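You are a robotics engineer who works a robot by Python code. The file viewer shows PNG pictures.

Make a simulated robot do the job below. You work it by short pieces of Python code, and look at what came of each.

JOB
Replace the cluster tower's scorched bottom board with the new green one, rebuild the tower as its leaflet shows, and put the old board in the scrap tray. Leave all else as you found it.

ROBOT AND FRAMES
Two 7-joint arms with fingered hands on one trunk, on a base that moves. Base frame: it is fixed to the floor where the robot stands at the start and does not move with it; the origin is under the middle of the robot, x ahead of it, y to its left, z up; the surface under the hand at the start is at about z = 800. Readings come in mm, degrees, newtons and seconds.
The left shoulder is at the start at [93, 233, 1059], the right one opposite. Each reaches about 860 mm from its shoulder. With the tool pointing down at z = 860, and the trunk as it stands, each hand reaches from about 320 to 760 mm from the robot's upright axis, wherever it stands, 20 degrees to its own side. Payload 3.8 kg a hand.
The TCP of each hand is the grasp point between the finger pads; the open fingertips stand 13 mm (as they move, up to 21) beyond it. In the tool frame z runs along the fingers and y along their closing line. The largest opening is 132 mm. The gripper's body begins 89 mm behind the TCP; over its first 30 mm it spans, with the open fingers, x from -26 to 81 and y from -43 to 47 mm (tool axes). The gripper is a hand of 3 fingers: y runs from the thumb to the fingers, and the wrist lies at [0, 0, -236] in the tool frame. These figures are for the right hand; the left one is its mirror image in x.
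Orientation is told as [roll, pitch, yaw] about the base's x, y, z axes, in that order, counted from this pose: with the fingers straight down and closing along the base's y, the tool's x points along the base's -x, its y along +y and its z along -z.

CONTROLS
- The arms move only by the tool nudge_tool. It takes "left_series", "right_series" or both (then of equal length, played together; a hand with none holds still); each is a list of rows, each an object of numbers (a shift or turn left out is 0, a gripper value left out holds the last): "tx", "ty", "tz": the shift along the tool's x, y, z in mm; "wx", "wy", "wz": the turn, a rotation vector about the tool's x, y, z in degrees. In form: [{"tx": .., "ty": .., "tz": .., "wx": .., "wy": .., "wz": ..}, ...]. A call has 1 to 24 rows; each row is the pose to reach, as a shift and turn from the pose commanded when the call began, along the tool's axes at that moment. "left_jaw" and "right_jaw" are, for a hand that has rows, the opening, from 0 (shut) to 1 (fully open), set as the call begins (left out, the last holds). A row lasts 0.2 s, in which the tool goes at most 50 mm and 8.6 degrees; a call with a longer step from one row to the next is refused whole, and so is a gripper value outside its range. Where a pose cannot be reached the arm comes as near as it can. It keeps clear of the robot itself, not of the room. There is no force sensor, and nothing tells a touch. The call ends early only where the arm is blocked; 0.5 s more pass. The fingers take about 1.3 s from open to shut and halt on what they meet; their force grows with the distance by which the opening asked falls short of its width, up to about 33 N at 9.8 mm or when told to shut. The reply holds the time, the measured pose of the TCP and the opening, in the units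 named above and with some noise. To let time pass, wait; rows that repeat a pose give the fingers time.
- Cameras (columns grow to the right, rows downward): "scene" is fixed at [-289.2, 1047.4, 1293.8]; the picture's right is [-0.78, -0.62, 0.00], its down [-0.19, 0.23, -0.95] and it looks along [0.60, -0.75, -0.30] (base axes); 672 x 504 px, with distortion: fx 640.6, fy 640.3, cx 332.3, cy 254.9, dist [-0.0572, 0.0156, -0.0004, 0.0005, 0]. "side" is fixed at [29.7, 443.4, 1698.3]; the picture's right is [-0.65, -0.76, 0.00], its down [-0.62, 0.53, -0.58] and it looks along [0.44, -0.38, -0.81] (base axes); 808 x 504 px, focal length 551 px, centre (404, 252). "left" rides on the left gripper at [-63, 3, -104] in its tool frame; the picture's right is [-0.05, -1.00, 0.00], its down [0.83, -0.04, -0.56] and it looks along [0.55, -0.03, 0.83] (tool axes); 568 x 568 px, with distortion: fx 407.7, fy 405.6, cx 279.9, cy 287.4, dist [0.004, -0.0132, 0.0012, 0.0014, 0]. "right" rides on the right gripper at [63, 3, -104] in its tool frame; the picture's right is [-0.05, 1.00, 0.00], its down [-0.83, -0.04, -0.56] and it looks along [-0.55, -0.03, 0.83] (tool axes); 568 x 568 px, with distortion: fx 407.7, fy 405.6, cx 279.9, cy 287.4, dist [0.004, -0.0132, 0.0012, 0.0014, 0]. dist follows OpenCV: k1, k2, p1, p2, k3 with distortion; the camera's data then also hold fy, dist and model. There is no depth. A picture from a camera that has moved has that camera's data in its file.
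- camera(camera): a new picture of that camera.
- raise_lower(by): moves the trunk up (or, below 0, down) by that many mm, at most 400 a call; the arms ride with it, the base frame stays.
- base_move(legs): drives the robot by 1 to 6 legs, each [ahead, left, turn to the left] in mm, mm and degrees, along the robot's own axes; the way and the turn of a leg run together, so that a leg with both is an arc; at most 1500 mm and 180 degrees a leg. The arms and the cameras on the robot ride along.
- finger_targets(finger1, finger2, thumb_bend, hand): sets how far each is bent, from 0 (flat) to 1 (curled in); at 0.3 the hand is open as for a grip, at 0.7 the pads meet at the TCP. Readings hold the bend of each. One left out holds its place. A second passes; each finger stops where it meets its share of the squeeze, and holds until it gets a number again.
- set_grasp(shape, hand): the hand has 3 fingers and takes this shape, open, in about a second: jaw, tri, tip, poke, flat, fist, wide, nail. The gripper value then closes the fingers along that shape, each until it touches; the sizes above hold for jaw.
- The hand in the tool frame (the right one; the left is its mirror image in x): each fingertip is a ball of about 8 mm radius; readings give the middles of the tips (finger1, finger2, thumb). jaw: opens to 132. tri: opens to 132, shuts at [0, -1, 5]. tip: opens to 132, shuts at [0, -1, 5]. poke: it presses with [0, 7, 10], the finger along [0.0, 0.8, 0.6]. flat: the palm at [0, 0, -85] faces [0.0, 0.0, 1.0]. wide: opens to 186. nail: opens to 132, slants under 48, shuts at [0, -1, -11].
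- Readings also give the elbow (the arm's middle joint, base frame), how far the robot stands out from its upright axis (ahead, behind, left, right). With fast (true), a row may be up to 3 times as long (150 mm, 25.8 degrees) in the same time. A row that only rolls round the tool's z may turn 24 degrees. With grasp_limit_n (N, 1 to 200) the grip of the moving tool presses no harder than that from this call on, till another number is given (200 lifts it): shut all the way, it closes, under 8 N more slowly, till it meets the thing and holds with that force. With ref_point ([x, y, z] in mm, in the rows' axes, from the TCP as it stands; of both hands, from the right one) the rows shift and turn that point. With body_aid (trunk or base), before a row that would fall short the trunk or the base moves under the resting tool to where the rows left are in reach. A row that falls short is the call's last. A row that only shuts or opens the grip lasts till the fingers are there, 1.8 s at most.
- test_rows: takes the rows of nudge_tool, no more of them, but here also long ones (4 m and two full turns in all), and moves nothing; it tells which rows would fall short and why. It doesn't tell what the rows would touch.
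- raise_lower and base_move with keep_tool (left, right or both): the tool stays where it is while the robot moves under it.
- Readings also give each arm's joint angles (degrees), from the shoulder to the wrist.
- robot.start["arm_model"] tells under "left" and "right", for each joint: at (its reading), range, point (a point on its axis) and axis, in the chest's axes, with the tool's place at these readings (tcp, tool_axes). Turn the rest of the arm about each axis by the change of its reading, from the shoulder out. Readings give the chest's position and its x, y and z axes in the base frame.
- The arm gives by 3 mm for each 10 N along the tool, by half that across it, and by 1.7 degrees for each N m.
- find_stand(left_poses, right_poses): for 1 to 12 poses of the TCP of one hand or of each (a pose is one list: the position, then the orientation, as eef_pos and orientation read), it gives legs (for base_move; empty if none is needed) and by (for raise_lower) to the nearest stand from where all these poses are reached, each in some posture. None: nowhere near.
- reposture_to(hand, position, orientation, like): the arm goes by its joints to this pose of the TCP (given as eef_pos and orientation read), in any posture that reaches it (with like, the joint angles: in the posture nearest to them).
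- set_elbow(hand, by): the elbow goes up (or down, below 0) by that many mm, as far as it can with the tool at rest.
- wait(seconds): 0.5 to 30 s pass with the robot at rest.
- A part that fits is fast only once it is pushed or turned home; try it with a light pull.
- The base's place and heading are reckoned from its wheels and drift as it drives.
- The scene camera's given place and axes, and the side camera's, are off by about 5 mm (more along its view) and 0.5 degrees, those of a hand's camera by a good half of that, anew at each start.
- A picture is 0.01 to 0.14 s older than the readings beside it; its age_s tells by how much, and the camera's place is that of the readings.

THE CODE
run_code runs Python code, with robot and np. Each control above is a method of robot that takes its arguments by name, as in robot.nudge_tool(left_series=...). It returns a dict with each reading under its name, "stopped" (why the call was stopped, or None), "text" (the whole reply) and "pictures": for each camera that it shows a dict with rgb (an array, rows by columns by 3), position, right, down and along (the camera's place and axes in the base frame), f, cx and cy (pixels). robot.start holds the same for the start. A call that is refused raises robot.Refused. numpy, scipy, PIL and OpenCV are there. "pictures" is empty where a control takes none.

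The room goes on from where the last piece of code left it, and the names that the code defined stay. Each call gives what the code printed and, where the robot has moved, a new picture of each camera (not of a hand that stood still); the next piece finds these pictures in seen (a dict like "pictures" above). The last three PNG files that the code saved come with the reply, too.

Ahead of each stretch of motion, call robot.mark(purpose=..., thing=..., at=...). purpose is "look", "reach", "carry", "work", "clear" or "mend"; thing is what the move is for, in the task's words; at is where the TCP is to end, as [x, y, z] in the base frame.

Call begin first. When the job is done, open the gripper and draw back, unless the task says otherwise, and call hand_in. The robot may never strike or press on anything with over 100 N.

Request:
begin()

```text
The code runs in /workdir/runs/start0.
clock: 0.0
left_eef_pos: [529.5, 297.4, 1060.7]
left_orientation: [0.0, -0.1, 0.0]
left_width: 131.8
left_shape: jaw
left_bend: [0.3, 0.3, 0.3]
left_fingertips: [[-11.9, 73.6, 5.5], [11.9, 73.5, 4.5], [0.0, -74.7, 3.8]]
left_joint angles: [127.6, 76.9, -64.2, 83.7, -74.6, 115.2, -49.2]
left_elbow: [309.7, 449.1, 1162.5]
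right_eef_pos: [420.8, -125.5, 1115.3]
right_orientation: [0.0, -0.1, 0.0]
right_width: 131.6
right_shape: jaw
right_bend: [0.3, 0.3, 0.3]
right_fingertips: [[11.8, 74.1, 5.5], [-11.7, 73.1, 5.2], [0.0, -74.4, 4.3]]
right_joint angles: [140.2, 63.0, -60.9, 98.5, 122.2, -115.2, -12.2]
right_elbow: [341.2, -379.4, 1210.9]
trunk travel left (down, up): [-350.0, 132.0]
robot x, y, heading: [-1.4, 1.0, -0.1]
stands out: [618.0, 280.0, 519.0, 450.0]
chest position: [45.8, 0.9, 1050.2]
chest axes: [[0.874, 0.0, -0.4859], [0.0, 1.0, 0.0], [0.4859, 0.0, 0.874]]
at 0 s; pictures: scene, right, left, side
```

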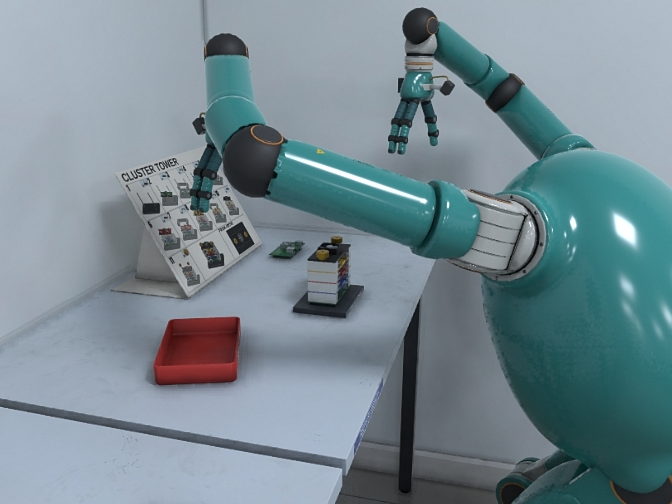

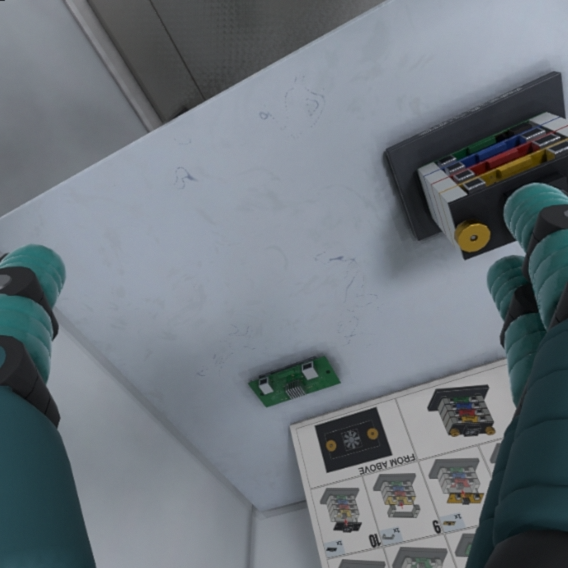

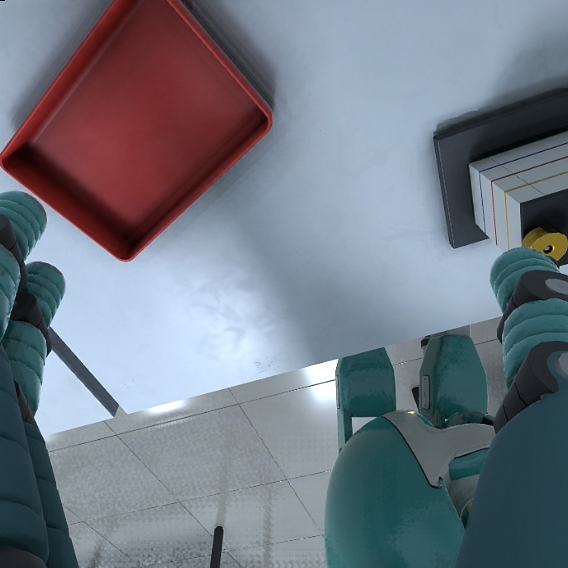

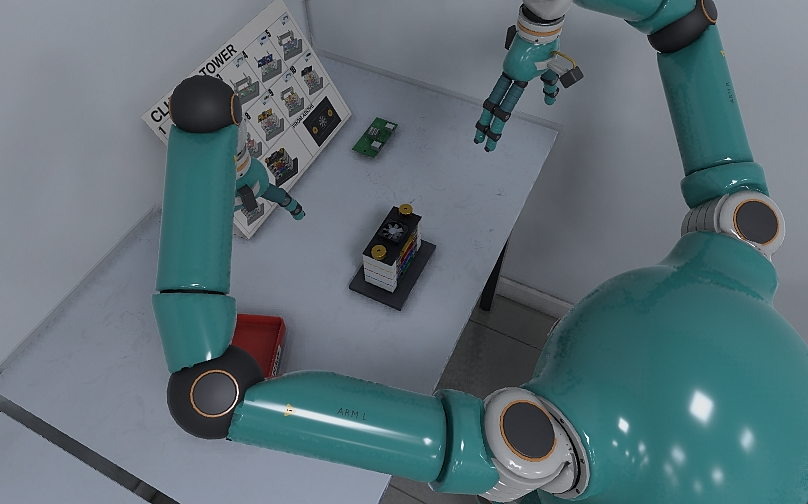

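```python
import numpy as np, cv2, json
from PIL import Image
print(robot.start.keys())
print(robot.start['arm_model'])
P=robot.start['pictures']
for k,v in P.items():
    print(k,{a:(b if a!='rgb' else b.shape) for a,b in v.items()})
def crop(p,box,s,name,rot=0):
    im=Image.fromarray(p['rgb'] if isinstance(p,dict) else p).crop(box)
    im=im.resize((int(im.width*s),int(im.height*s)),Image.LANCZOS)
    if rot: im=im.rotate(rot,expand=True)
    im.save(name)
crop(P['scene'],(100,130,380,330),4,'a.png')
crop(P['side'],(130,0,450,320),3.5,'b.png')
crop(P['right'],(230,330,568,568),3.5,'c.png',180)
```

```text
dict_keys(['stopped', 'text', 'clock', 'left_eef_pos', 'left_orientation', 'left_width', 'left_shape', 'left_bend', 'left_fingertips', 'left_joint angles', 'left_elbow', 'right_eef_pos', 'right_orientation', 'right_width', 'right_shape', 'right_bend', 'right_fingertips', 'right_joint angles', 'right_elbow', 'trunk travel left (down, up)', 'robot x, y, heading', 'stands out', 'chest position', 'chest axes', 'pictures', 'arm_model'])
{'left': {'at': [127.59, 76.89, -64.2, 83.68, -74.6, 115.16, -49.22], 'range': [[-66.0, 170.0], [-23.0, 147.0], [-147.0, 147.0], [2.0, 144.0], [-164.0, 164.0], [-115.0, 115.0], [-172.0, 172.0]], 'point': [[20.0, 173.9, 0.0], [36.2, 233.2, 31.4], [74.8, 304.2, 84.5], [175.4, 449.8, 227.6], [223.4, 417.3, 308.7], [302.8, 297.7, 451.3], [329.6, 297.6, 403.3]], 'axis': [[0.0, -0.9553, -0.2955], [-0.6099, -0.2342, 0.7571], [-0.3998, -0.7339, -0.5492], [0.8469, -0.0667, -0.5275], [-0.3924, 0.5912, -0.7047], [0.5709, 0.7572, 0.3173], [-0.4859, 0.0001, 0.874]], 'slides': [False, False, False, False, False, False, False], 'tcp': [417.7, 297.6, 244.8], 'tool_axes': [[-0.874, 0.0, -0.4859], [0.0, 1.0, -0.0001], [0.4859, -0.0001, -0.874]]}, 'right':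 {'at': [140.21, 63.04, -60.85, 98.5, 122.18, -115.17, -12.25], 'range': [[-66.0, 170.0], [-23.0, 147.0], [-147.0, 147.0], [2.0, 144.0], [-164.0, 164.0], [-115.0, 115.0], [-172.0, 172.0]], 'point': [[20.0, -173.9, 0.0], [33.1, -232.3, 34.5], [76.2, -283.3, 104.4], [177.6, -378.1, 284.8], [187.0, -305.8, 352.7], [179.0, -126.7, 446.8], [205.8, -126.8, 398.8]], 'axis': [[0.0, -0.9553, 0.2955], [0.7684, -0.1891, -0.6114], [0.4458, -0.5273, 0.7234], [-0.8947, -0.2383, 0.3777], [-0.0394, 0.8845, 0.4648], [0.853, -0.2125, 0.4767], [0.4878, -0.0003, -0.873]], 'slides': [False, False, False, False, False, False, False], 'tcp': [294.3, -126.8, 240.5], 'tool_axes': [[-0.873, 0.0004, -0.4878], [0.0005, 1.0, -0.0001], [0.4878, -0.0003, -0.873]]}}
scene {'position': array([-289.2, 1047.4, 1293.8]), 'right': array([-0.7812, -0.6242,  0.    ]), 'down': array([-0.1874,  0.2345, -0.9539]), 'along': array([ 0.5955, -0.7452, -0.3001]), 'f': 640.6, 'cx': 332.3, 'cy': 254.9, 'fy': 640.3, 'dist': array([-0.0572,  0.0156, -0.0004,  0.0005,  0.    ]), 'model': 'radial', 'age_s': 0.108, 'rgb': (504, 672, 3)}
right {'position': array([ 358.1, -122.3, 1219.9]), 'right': array([ 5.270e-02,  9.986e-01, -2.000e-04]), 'down': array([ 0.8302, -0.0437,  0.5558]), 'along': array([ 0.555 , -0.0295, -0.8313]), 'f': 407.7, 'cx': 279.9, 'cy': 287.4, 'fy': 405.6, 'dist': array([ 0.004 , -0.0132,  0.0012,  0.0014,  0.    ]), 'model': 'radial', 'age_s': 0.044, 'rgb': (568, 568, 3)}
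left {'position': array([ 592.4,  301.2, 1163.8]), 'right': array([ 5.330e-02, -9.986e-01,  1.000e-04]), 'down': array([-0.8297, -0.0443,  0.5565]), 'along': array([-0.5556, -0.0298, -0.8309]), 'f': 407.7, 'cx': 279.9, 'cy': 287.4, 'fy': 405.6, 'dist': array([ 0.004 , -0.0132,  0.0012,  0.0014,  0.    ]), 'model': 'radial', 'age_s': 0.041, 'rgb': (568, 568, 3)}
side {'position': array([  29.7,  443.4, 1698.3]), 'right': array([-0.6523, -0.758 ,  0.    ]), 'down': array([-0.6176,  0.5315, -0.5797]), 'along': array([ 0.4394, -0.3781, -0.8148]), 'f': 551.4, 'cx': 404.0, 'cy': 252.0, 'age_s': 0.074, 'rgb': (504, 808, 3)}
at 0 s; pictures: a.png, b.png, c.png
```

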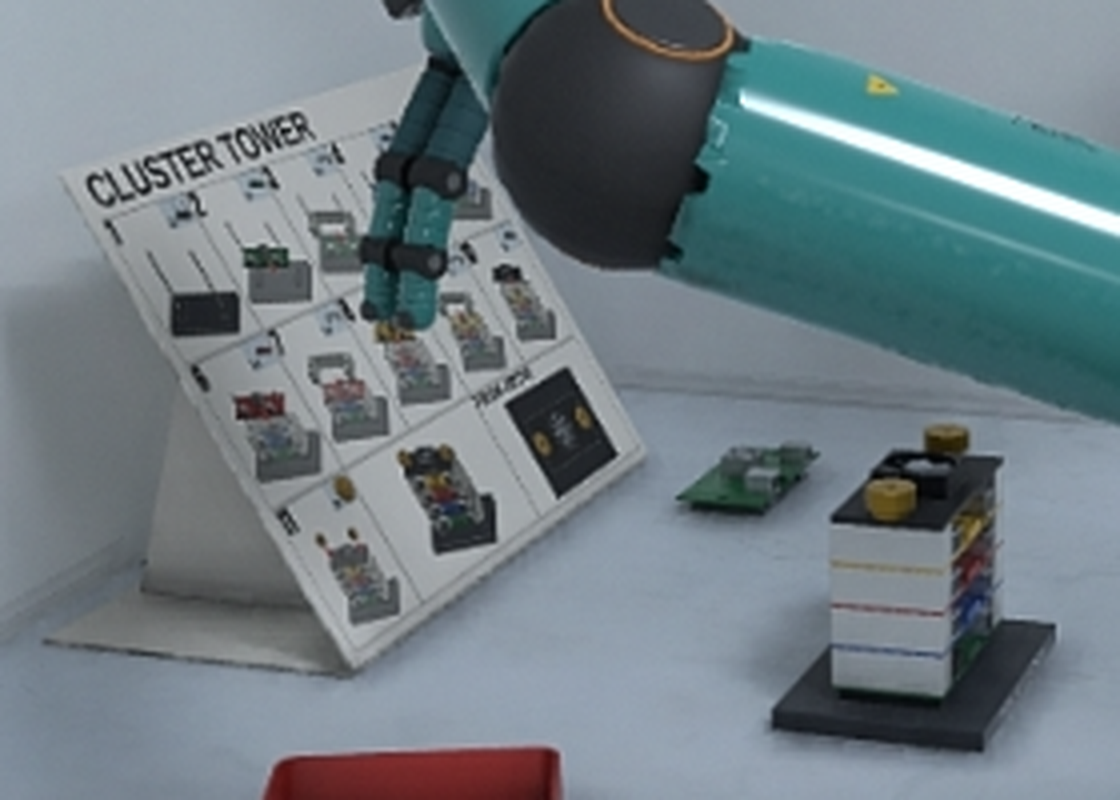

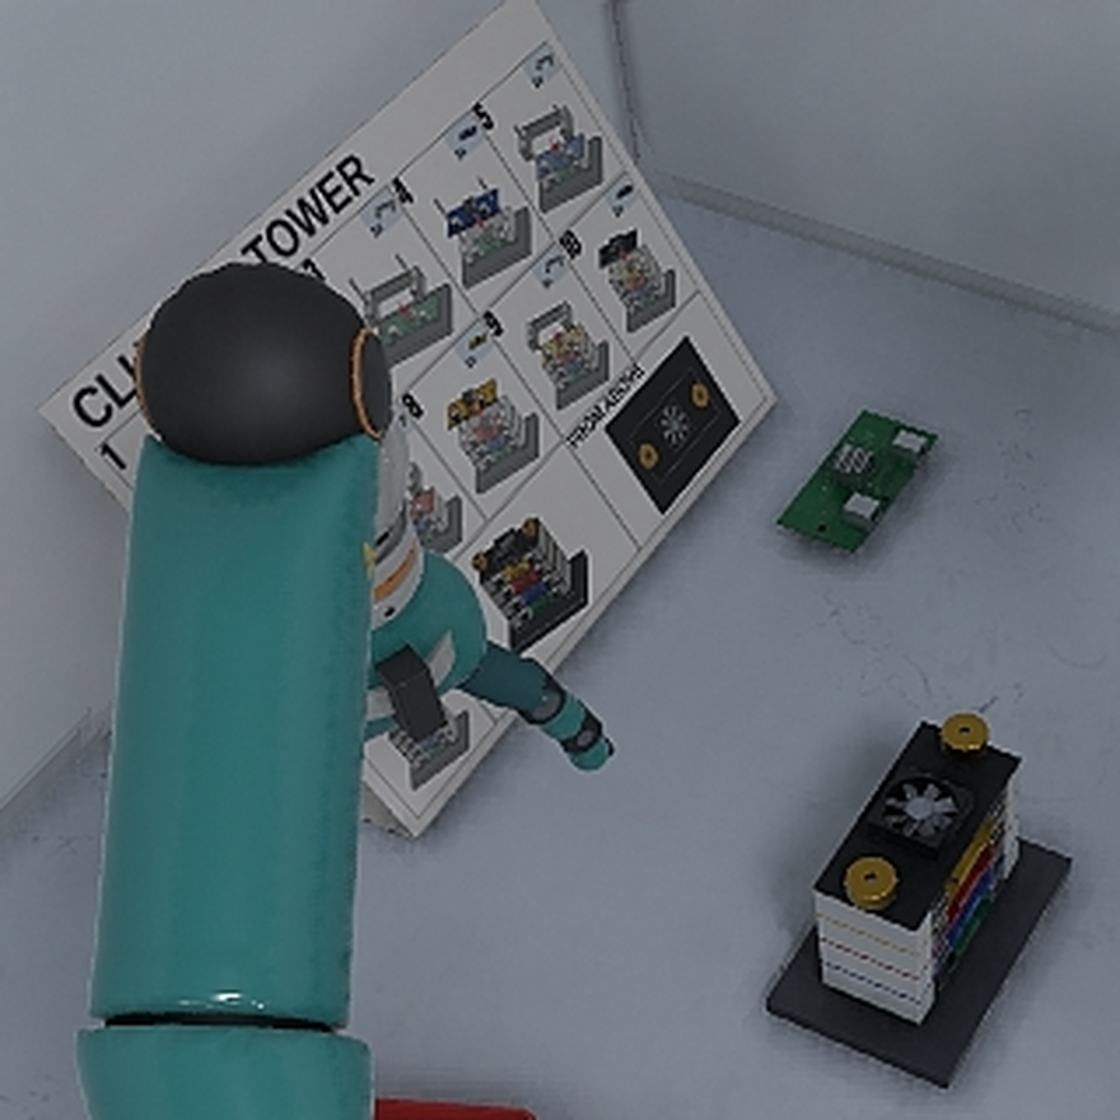

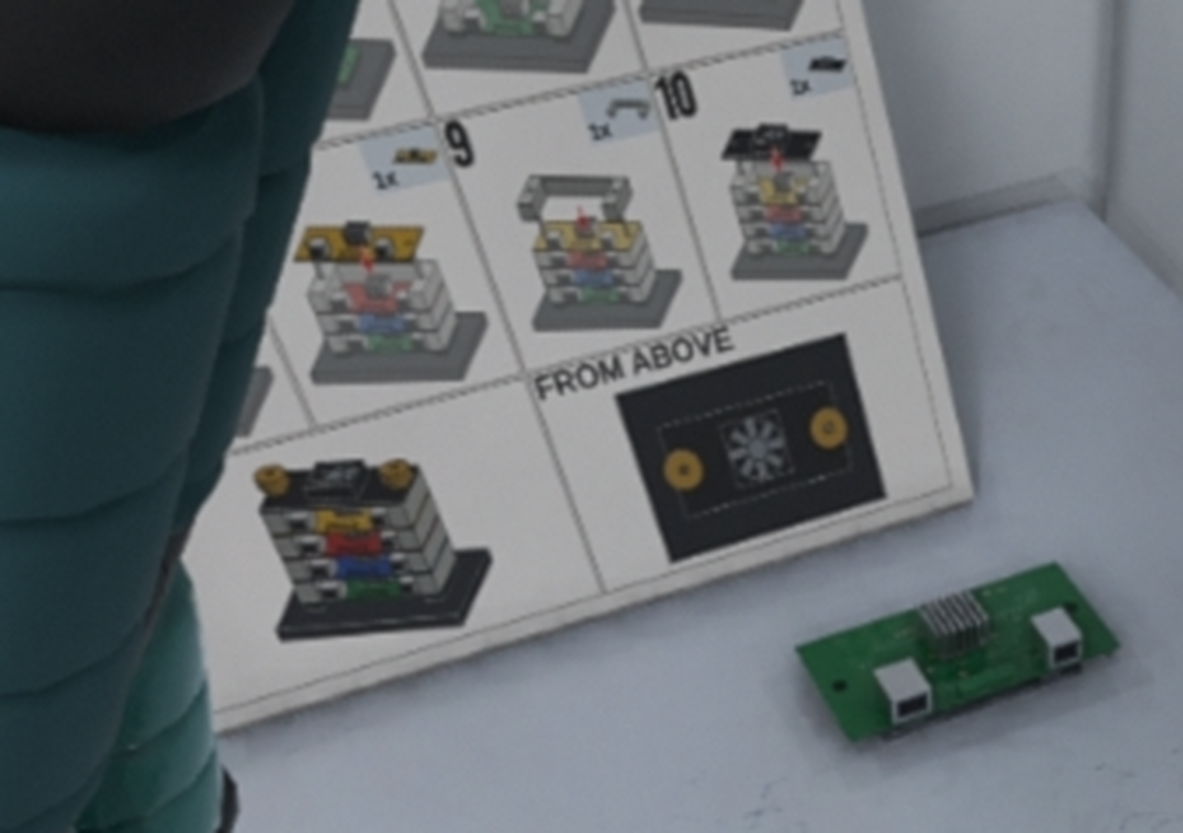

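```python
def snap(cam,n=1):
    ps=[robot.camera(camera=cam)['pictures'][cam] for _ in range(n)]
    p=dict(ps[-1]); p['rgb']=np.clip(np.mean([q['rgb'].astype(float) for q in ps],0)+.5,0,255).astype(np.uint8)
    for k in ('position','right','down','along'):
        p[k]=np.mean([q[k] for q in ps],0)
    return p
S0={c:snap(c,6) for c in ('scene','side','left','right')}
def crop(p,box,s,name,rot=0,gam=1.0):
    a=p['rgb'] if isinstance(p,dict) else p
    if gam!=1: a=(255*(a/255.)**gam).astype(np.uint8)
    im=Image.fromarray(a).crop(box)
    im=im.resize((int(im.width*s),int(im.height*s)),Image.BICUBIC)
    if rot: im=im.rotate(rot,expand=True)
    im.save(name)
crop(S0['right'],(368,60,568,270),5,'a.png',0,0.7)
crop(S0['left'],(418,80,568,280),5,'b.png',0,0.7)
crop(S0['scene'],(260,220,380,330),9,'c.png',0,0.7)
print(robot.camera(camera='side')['text'])
```

```text
taken
at 0 s; pictures: a.png, b.png, c.png
```

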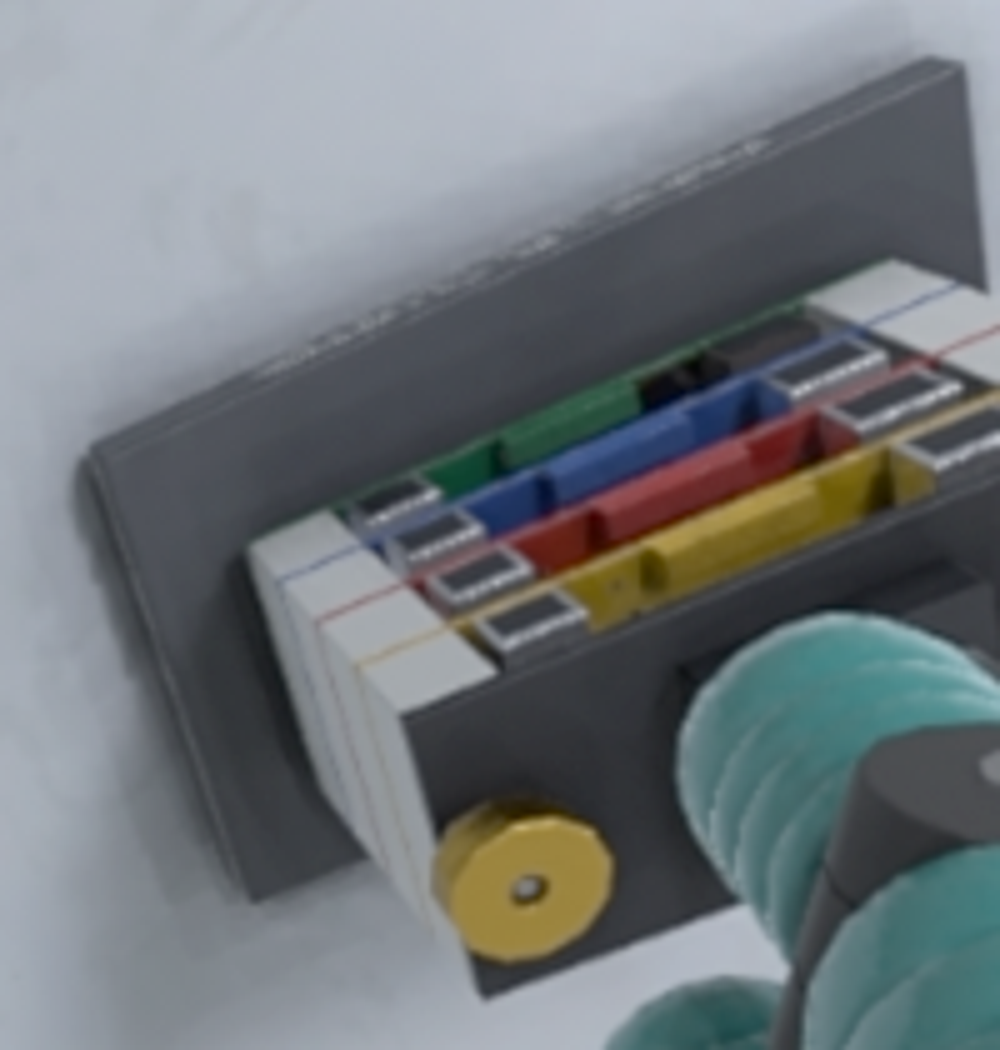

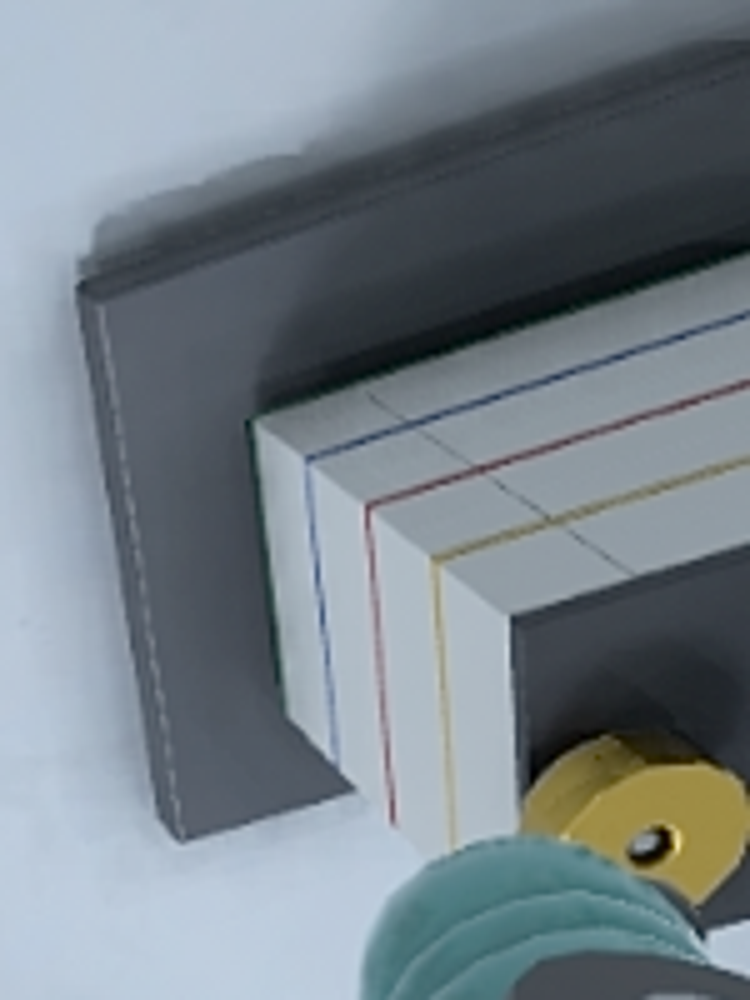

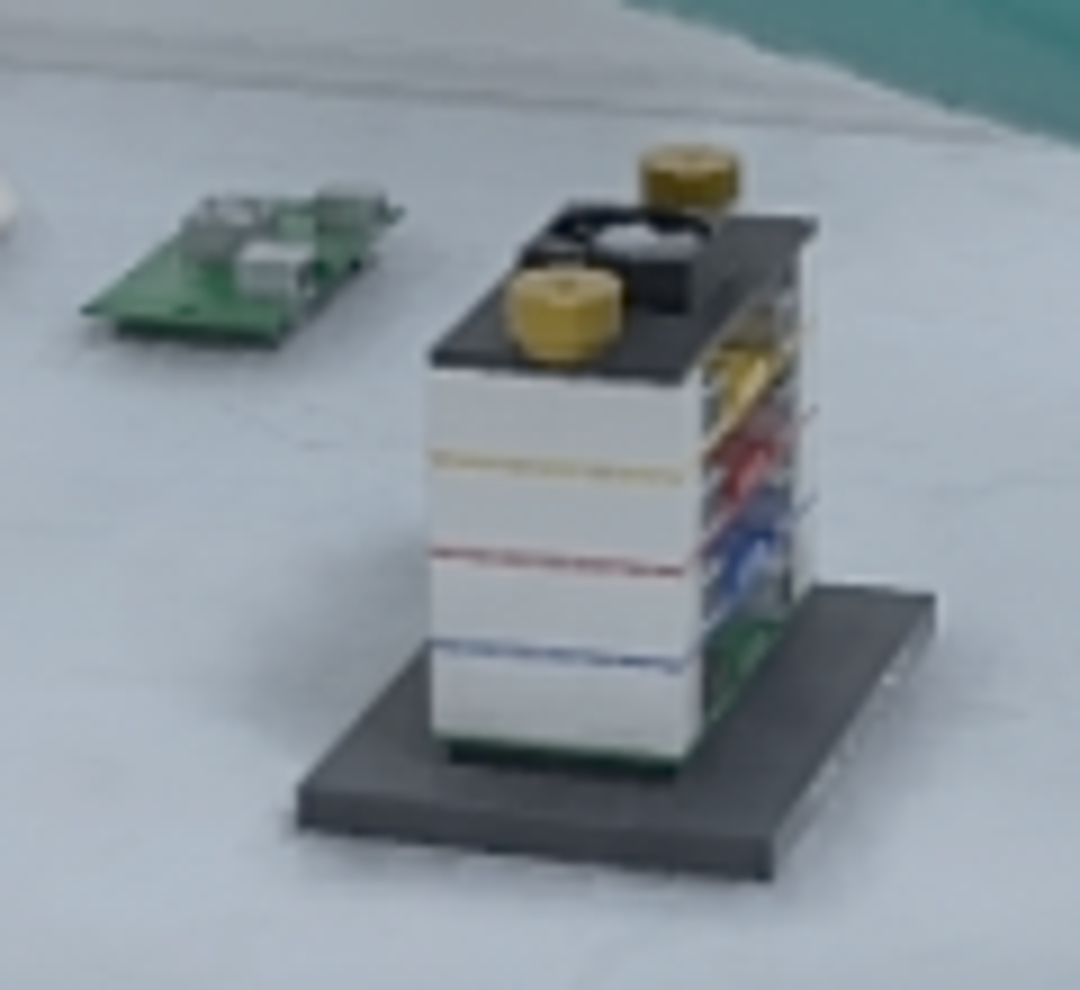

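```python
from scipy.spatial.transform import Rotation as Rot
from scipy.optimize import least_squares
def KD(p):
    K=np.array([[p['f'],0,p['cx']],[0,p.get('fy',p['f']),p['cy']],[0,0,1.]])
    return K,np.array(p.get('dist',np.zeros(5)),float)
def RC(p):
    M=np.array([p['right'],p['down'],p['along']],float)
    U,_,Vt=np.linalg.svd(M); return U@Vt
def ray(p,uv):
    K,D=KD(p); n=cv2.undistortPoints(np.array(uv,float).reshape(-1,1,2),K,D).reshape(-1,2)
    d=np.c_[n,np.ones(len(n))]@RC(p); d/=np.linalg.norm(d,axis=1)[:,None]
    return d[0] if np.ndim(uv)==1 else d
def proj(p,X):
    K,D=KD(p); X=np.array(X,float); Y=(X.reshape(-1,3)-p['position'])@RC(p).T
    uv=cv2.projectPoints(Y.reshape(-1,1,3),np.zeros(3),np.zeros(3),K,D)[0].reshape(-1,2)
    return uv[0] if X.ndim==1 else uv
def onz(p,uv,z):
    d=ray(p,uv); o=np.array(p['position'],float)
    if d.ndim==1: return o+d*(z-o[2])/d[2]
    return o+d*((z-o[2])/d[:,2])[:,None]
def tri(obs):
    A=np.zeros((3,3));b=np.zeros(3)
    for p,uv in obs:
        d=ray(p,uv);M=np.eye(3)-np.outer(d,d);A+=M;b+=M@p['position']
    X=np.linalg.solve(A,b)
    return X,[np.round(proj(p,X)-uv,1) for p,uv in obs]
np.set_printoptions(precision=2,suppress=True,linewidth=160)
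def cc(box,s,xy): return np.array([box[0]+(xy[0]+.5)/s-.5,box[1]+(xy[1]+.5)/s-.5])
R_=lambda x,y:(S0['right'],cc((368,60),5,(x,y)))
L_=lambda x,y:(S0['left'],cc((418,80),5,(x,y)))
C_=lambda x,y:(S0['scene'],cc((260,220),9,(x,y)))
D_=lambda x,y:(S0['side'],cc((130,0),3.5,(x,y)))
print('nutR',tri([R_(528,886),C_(690,155),D_(965,731)]))
print('nutL',tri([L_(650,843),C_(565,283),D_(870,877)]))
print('lid near right',tri([R_(403,714),C_(818,220),D_(1021,758)]))
print('lid far right',tri([R_(484,997),D_(924,722)]))
print('lid far left',tri([L_(513,617),C_(432,354),D_(815,889)]))
print('lid near left',tri([C_(683,378),D_(920,928)]))
print('base near right',tri([R_(97,457),C_(935,597),D_(1071,860)]))
print('base near left',tri([R_(962,66),L_(182,840),C_(772,838),D_(947,1077)]))
print('base far left',tri([L_(100,302),C_(298,790),D_(768,1002)]))
crop(S0['side'],(335,185,455,315),8,'a.png',0,0.7)
crop(S0['side'],(340,105,410,170),12,'b.png',0,0.7)
crop(S0['right'],(240,340,350,420),10,'c.png',0,0.7)
```

```text
nutR (array([516.14,  23.32, 925.68]), [array([-1.8,  2.8]), array([ 0.9, -0.7]), array([-0.7,  1.8])])
nutL (array([476.23, 118.43, 925.57]), [array([ 1. , -3.1]), array([ 0.8, -1.2]), array([-0.3,  1.5])])
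lid near right (array([492.47,   4.66, 910.04]), [array([-1.8,  3.3]), array([ 0.9, -0.8]), array([-0.6,  2. ])])
lid far right (array([541.96,  26.69, 915.44]), [array([0.1, 1.8]), array([0.5, 0.7])])
lid far left (array([499.18, 136.63, 908.3 ]), [array([ 1.6, -2.2]), array([ 0.7, -0.7]), array([-0.6,  1.2])])
lid near left (array([451.88, 108.1 , 903.37]), [array([0.6, 0.1]), array([-0.7, -0.2])])
base near right (array([477.21, -23.63, 810.53]), [array([-1. ,  2.8]), array([ 0.8, -0.7]), array([-0.4,  1.6])])
base near left (array([414.33, 122.78, 812.74]), [array([-2. ,  2.8]), array([-0.1, -0.8]), array([ 1.1, -1.4]), array([-0.5,  2.1])])
base far left (array([514.91, 164.48, 810.61]), [array([ 0.9, -2.8]), array([ 1.2, -0.9]), array([-0.7,  1.4])])
at 0 s; pictures: a.png, b.png, c.png
```

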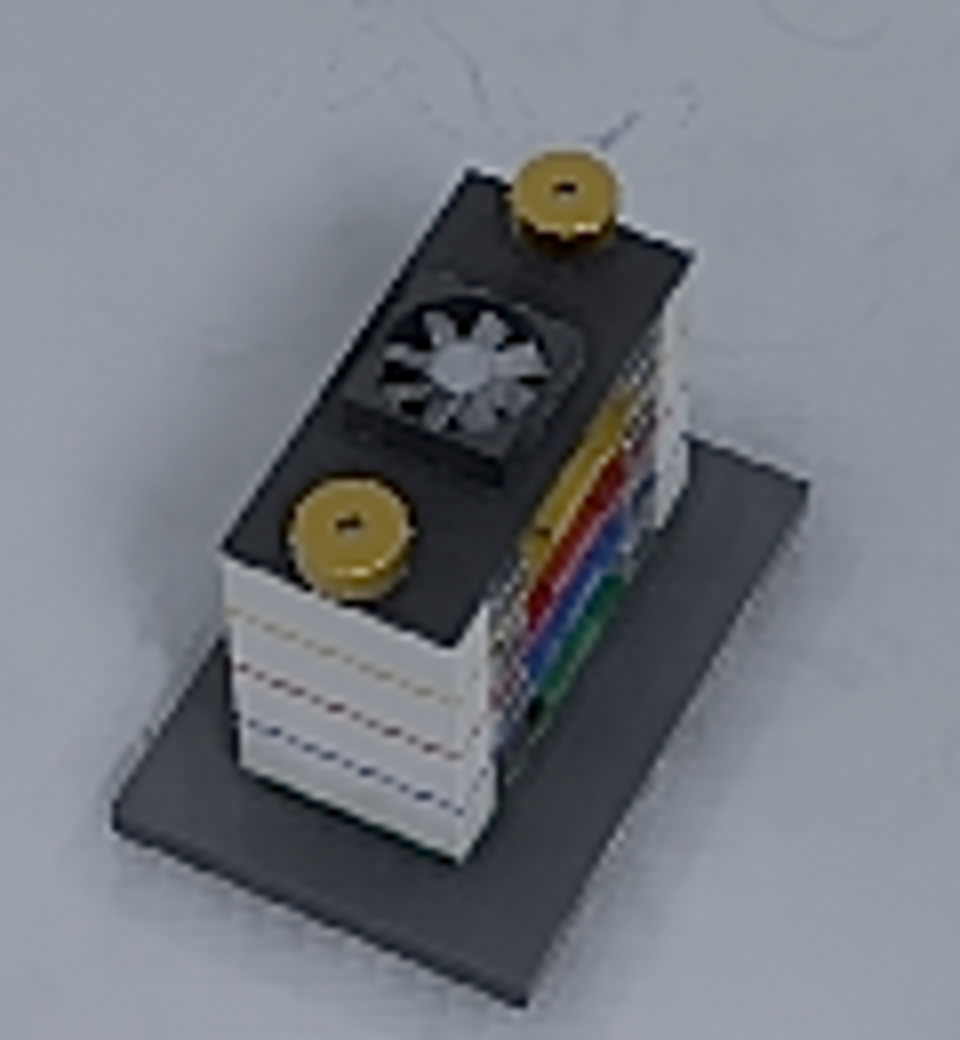

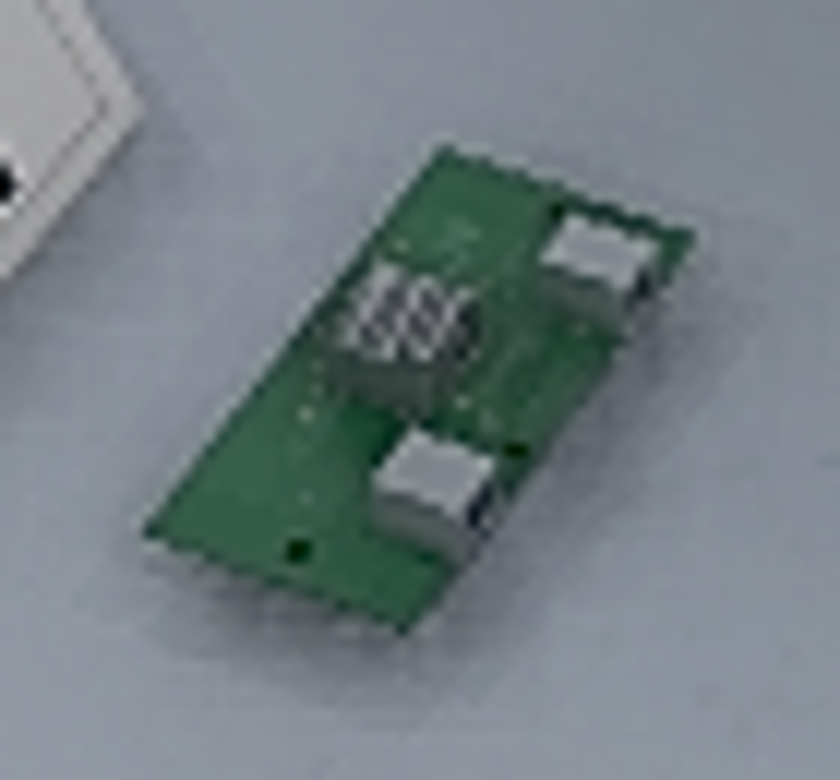

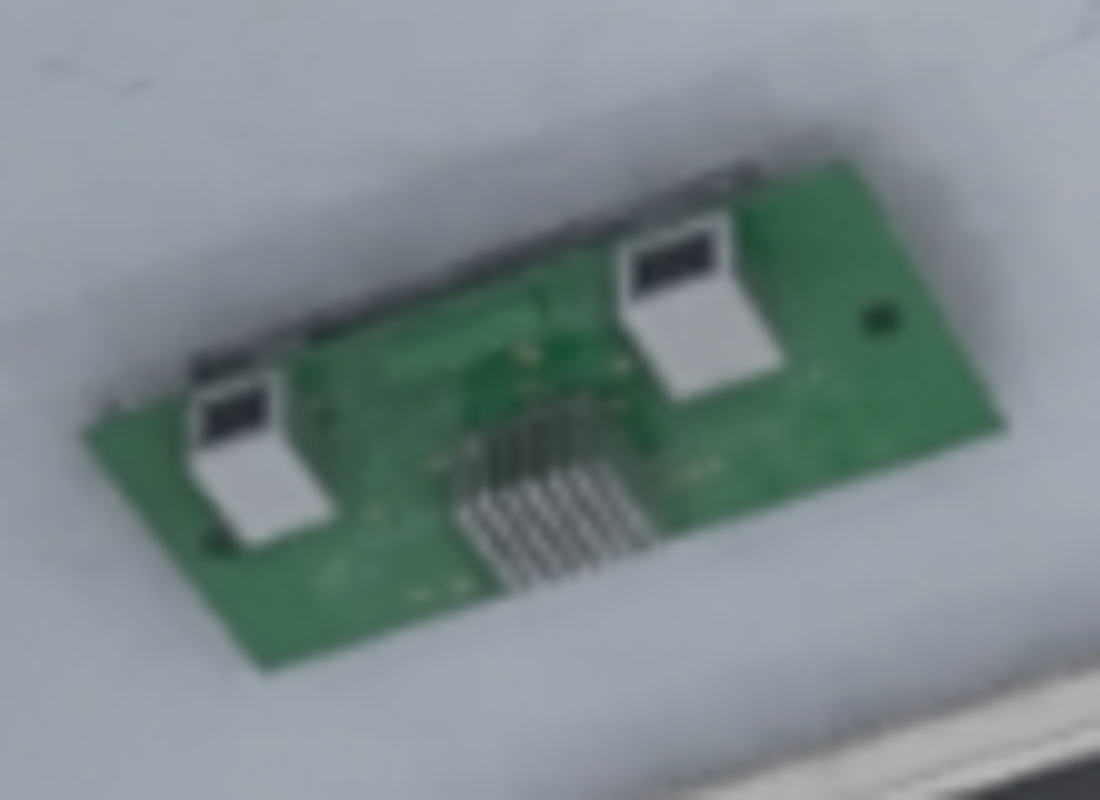

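```python
A_=lambda x,y:(S0['scene'],cc((100,130),4,(x,y)))
RR=lambda x,y:(S0['right'],np.array([568-(x+.5)/3.5-.5,568-(y+.5)/3.5-.5]))
BL=tri([A_(355,668),D_(414,836)]);BR=tri([A_(652,448),D_(777,402),RR(972,497)]);TL=tri([A_(58,177),D_(38,408)])
print(BL,BR,TL)
BL,BR,TL=BL[0],BR[0],TL[0]
def rect(p,O,U,V,W,H):
    u,v=np.meshgrid(np.linspace(0,1,W),np.linspace(0,1,H))
    X=O+u[...,None]*U+v[...,None]*V
    uv=proj(p,X.reshape(-1,3)).reshape(H,W,2).astype(np.float32)
    return cv2.remap(p['rgb'],uv[...,0],uv[...,1],cv2.INTER_CUBIC)
print(np.linalg.norm(BR-BL),np.linalg.norm(TL-BL))
for c,n in (('scene','a'),('side','b')):
    Image.fromarray(rect(S0[c],TL,BR-BL,BL-TL,1100,1000)).save(n+'.png')
G_=lambda x,y:(S0['side'],cc((340,105),12,(x,y)))
H_=lambda x,y:(S0['right'],cc((240,340),10,(x,y)))
for a,b in (((445,145),(265,672)),((697,235),(80,432)),((405,633),(848,158)),((143,535),(1008,428)),((298,550),(880,318))):
    print('board',tri([G_(*a),H_(*b)]))
print('tray',onz(S0['left'],[(272,120),(127,261),(0,160)],830))
print('tray',onz(S0['scene'],[(154,366),(237,362),(240,317),(170,319)],830))
print('table',onz(S0['side'],[(558,131),(437,392),(310,52),(160,205),(0,375)],800))
print('table',onz(S0['scene'],[(345,460),(0,398),(436,260)],800))
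crop(S0['scene'],(380,0,470,160),6,'c.png',0,0.8)
```

```text
(array([746.18, 244.9 , 799.97]), [array([-0.3, -0.1]), array([0.3, 0.1])]) (array([ 898.16, -136.74,  807.77]), [array([ 0.2, -0.2]), array([-0.3,  1. ]), array([-0.7,  1. ])]) (array([ 890.38,  302.89, 1057.06]), [array([-0.4, -0.2]), array([0.5, 0.2])])
410.8568656261585 300.41820281568647
board (array([ 839.69, -169.08,  820.24]), [array([0.3, 1.3]), array([-0.5,  2.1])])
board (array([ 789.26, -191.46,  818.53]), [array([0.3, 1.2]), array([-0.4,  2. ])])
board (array([745.34, -83.01, 814.75]), [array([0.4, 1. ]), array([-0.2,  1.8])])
board (array([796.  , -60.41, 817.03]), [array([0.3, 1. ]), array([-0.2,  1.6])])
board (array([771.95, -78.88, 818.76]), [array([0.4, 1.1]), array([-0.2,  1.9])])
tray [[525.12 303.76 830.  ]
 [391.69 435.2  830.  ]
 [482.99 524.59 830.  ]]
tray [[487.46 521.44 830.  ]
 [396.74 429.94 830.  ]
 [525.49 300.91 830.  ]
 [618.83 388.5  830.  ]]
table [[ 542.81 -479.5   800.  ]
 [ 257.13  173.97  800.  ]
 [1180.7  -212.9   800.  ]
 [ 945.94  340.1   800.  ]
 [ 771.41  724.84  800.  ]]
table [[ 133.05  493.08  800.  ]
 [ 632.44  701.9   800.  ]
 [ 460.68 -307.64  800.  ]]
at 0 s; pictures: a.png, b.png, c.png
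```

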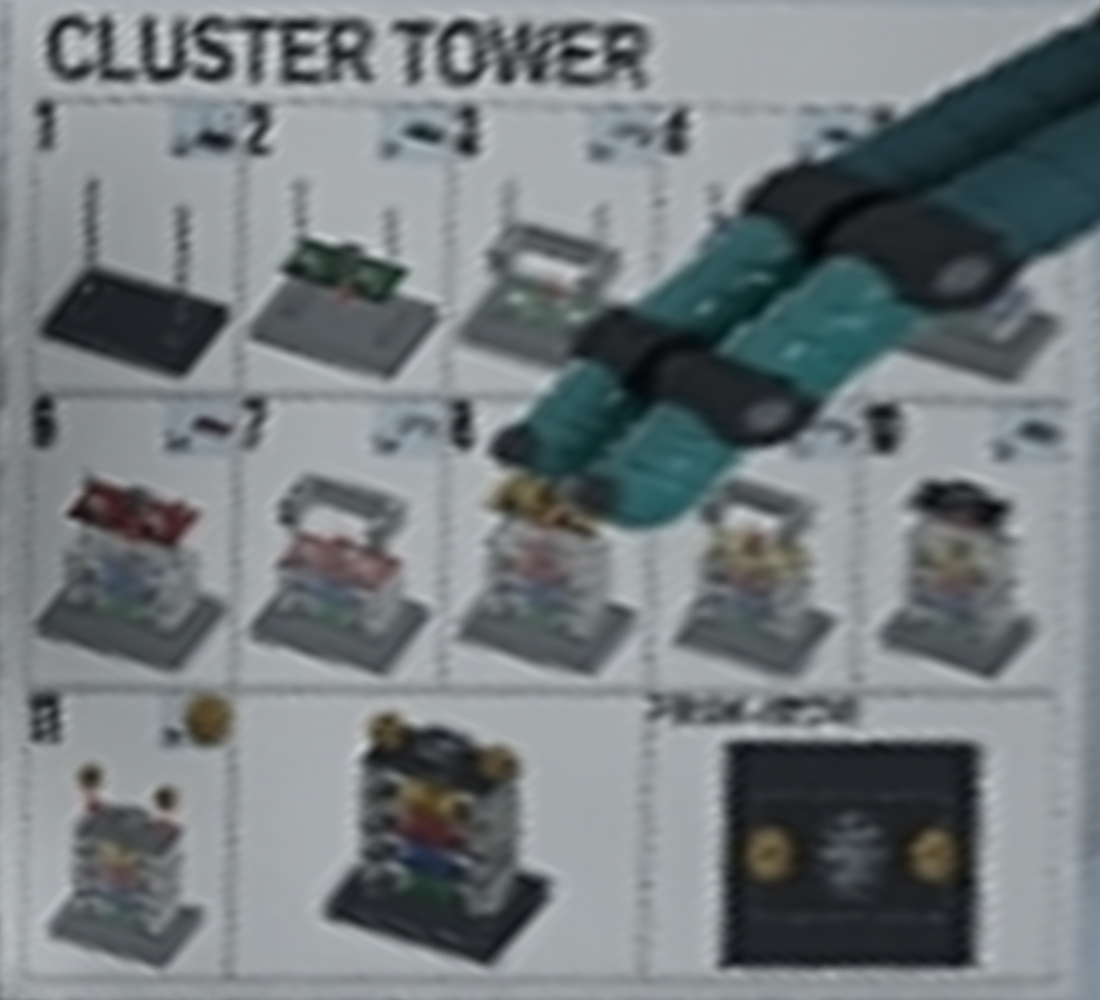

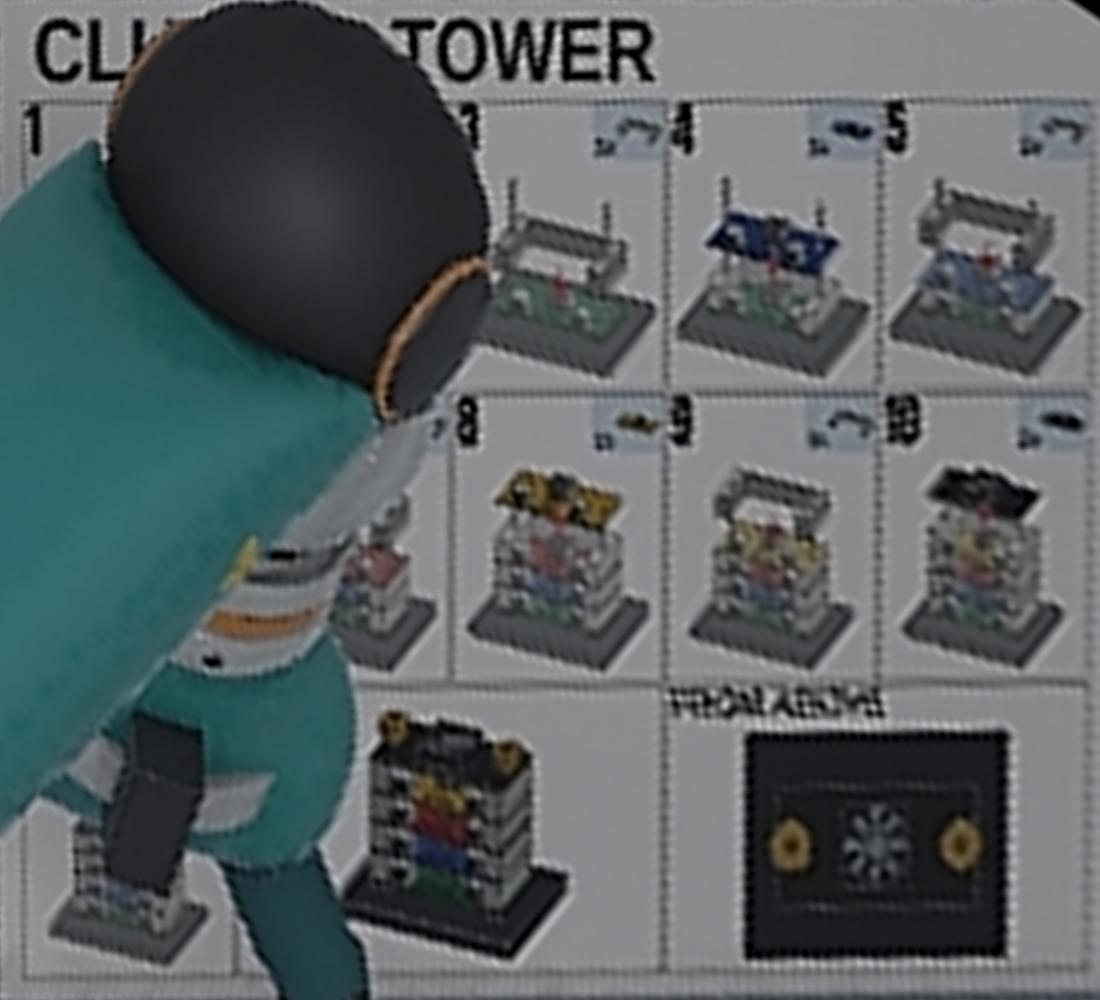

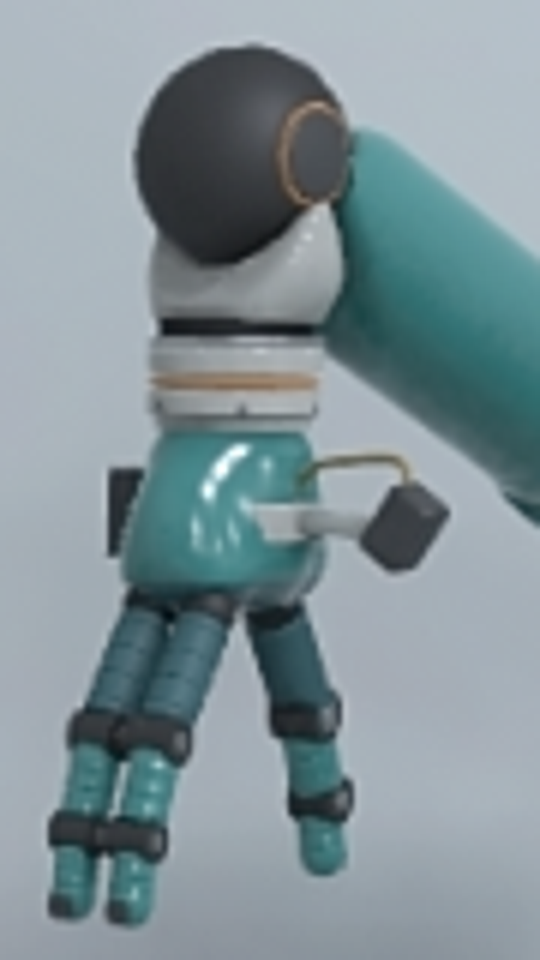

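```python
R0=np.diag([-1.,1,-1])
def Rm(o): return Rot.from_euler('xyz',o,degrees=True).as_matrix()@R0
def Ro(R): return Rot.from_matrix(R@R0).as_euler('xyz',degrees=True)
st=robot.start
CMD={h:(np.array(st[h+'_eef_pos'],float),Rm(st[h+'_orientation'])) for h in ('left','right')}
def row(h,p,R):
    p0,Rr=CMD[h]; t=Rr.T@(np.array(p,float)-p0); w=Rot.from_matrix(Rr.T@R).as_rotvec(degrees=True)
    return dict(tx=float(t[0]),ty=float(t[1]),tz=float(t[2]),wx=float(w[0]),wy=float(w[1]),wz=float(w[2]))
print(robot.test_rows(right_series=[row('right',[792,-126,900],Rm([0,0,23])),row('right',[792,-126,830],Rm([0,0,23]))])['text'])
print(robot.test_rows(left_series=[row('left',[505,410,900],Rm([0,0,23])),row('left',[496,71,950],Rm([0,0,23])),row('left',[496,71,830],Rm([0,0,23]))])['text'])
r=robot.find_stand(right_poses=[[792,-126,830,0,0,23],[792,-126,900,0,0,23],[496,71,830,0,0,23],[496,71,970,0,0,23],[516,23,925,0,0,23]],left_poses=[[505,410,830,0,0,23],[496,71,830,0,0,23],[496,71,970,0,0,23]])
print(r['text'])
```

```text
right hand would fall short: row 1, 2 (row 1: the arm is stretched; short by 114.0 mm and 6.0 degrees; no clear posture reaches the last pose from here; it does with the base 200.0 mm ahead and 0.0 to the left; with body_aid the robot looks for a place from which the rows are in reach)
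right fingertips at the last pose, as now bent (base frame): [[752.0, -64.0, 826.0], [774.0, -55.0, 826.0], [821.0, -197.0, 827.0]]
every row is in reach
left fingertips at the last pose, as now bent (base frame): [[479.0, 144.0, 825.0], [457.0, 135.0, 825.0], [526.0, 2.0, 825.0]]
legs: [[150.0, 0.0, 0.0], [0.0, 0.0, 15.0]]
by: 0.0
at 0 s; pictures: scene, side
```

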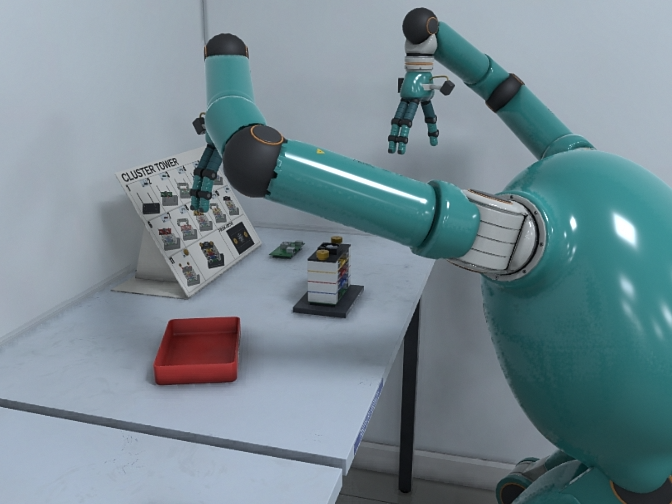

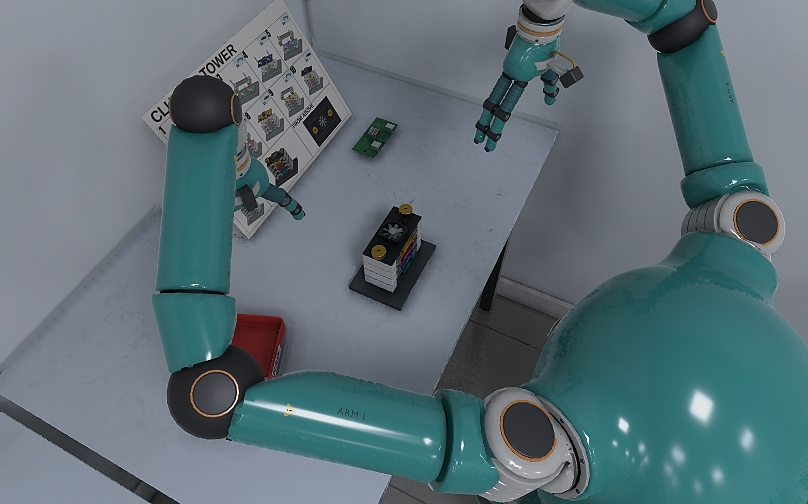

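```python
TH=np.radians(23.2); U=np.array([np.cos(TH),np.sin(TH),0]);V=np.array([-np.sin(TH),np.cos(TH),0]);Z=np.array([0,0,1.])
C0=np.array([496,71,0.])
uv_=lambda X:np.array([(np.array(X)-C0)@U,(np.array(X)-C0)@V,np.array(X)[...,2]]).T
print('baseboard foot scene',uv_(onz(S0['scene'],[(360,470),(395,475),(430,480),(490,490)],0)))
print('baseboard foot side',uv_(onz(S0['side'],[(497,306),(540,326)],0)))
print('table corners',uv_(onz(S0['side'],[(558,131),(437,392),(310,52),(160,205),(0,375),(0,400)],800)))
print('robot',uv_([0,0,0]))
crop(S0['side'],(420,80,640,420),3,'a.png',0,0.6)
crop(S0['scene'],(330,200,672,504),3,'b.png',0,0.6)
AM=robot.start['arm_model']
def fk(h,q):
    m=AM[h]; R=np.eye(3); t=np.zeros(3); pts=[]
    for i in range(7):
        a=np.array(m['axis'][i]);a/=np.linalg.norm(a);p=np.array(m['point'][i])
        pts.append(R@p+t)
        Ri=Rot.from_rotvec(a*np.radians(q[i]-m['at'][i])).as_matrix()
        t=R@(p-Ri@p)+t; R=R@Ri
    return R@np.array(m['tcp'])+t, R@np.array(m['tool_axes']).T, pts
CH=(np.array(st['chest position']),np.array(st['chest axes']).T)
p,R,pts=fk('right',st['right_joint angles']); print(CH[0]+CH[1]@p, CH[1]@R, CH[0]+CH[1]@pts[3])
print(np.linalg.norm(pts[5]-pts[1]))
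```

```text
baseboard foot scene [[  46.93 -524.23    0.  ]
 [ -68.01 -528.27    0.  ]
 [-180.47 -531.86    0.  ]
 [-368.11 -529.93    0.  ]]
baseboard foot side [[-148.71 -493.35    0.  ]
 [-309.83 -484.08    0.  ]]
table corners [[-173.84 -524.42  800.  ]
 [-178.99  188.75  800.  ]
 [ 517.49 -530.67  800.  ]
 [ 519.57   70.09  800.  ]
 [ 510.71  492.47  800.  ]
 [ 474.21  524.09  800.  ]]
robot [-483.86  130.14    0.  ]
[ 419.8  -125.88 1117.05] [[-1.  0.  0.]
 [ 0.  1. -0.]
 [-0. -0. -1.]] [ 339.55 -377.01 1212.76]
449.9216252461316
at 0 s; pictures: a.png, b.png
```

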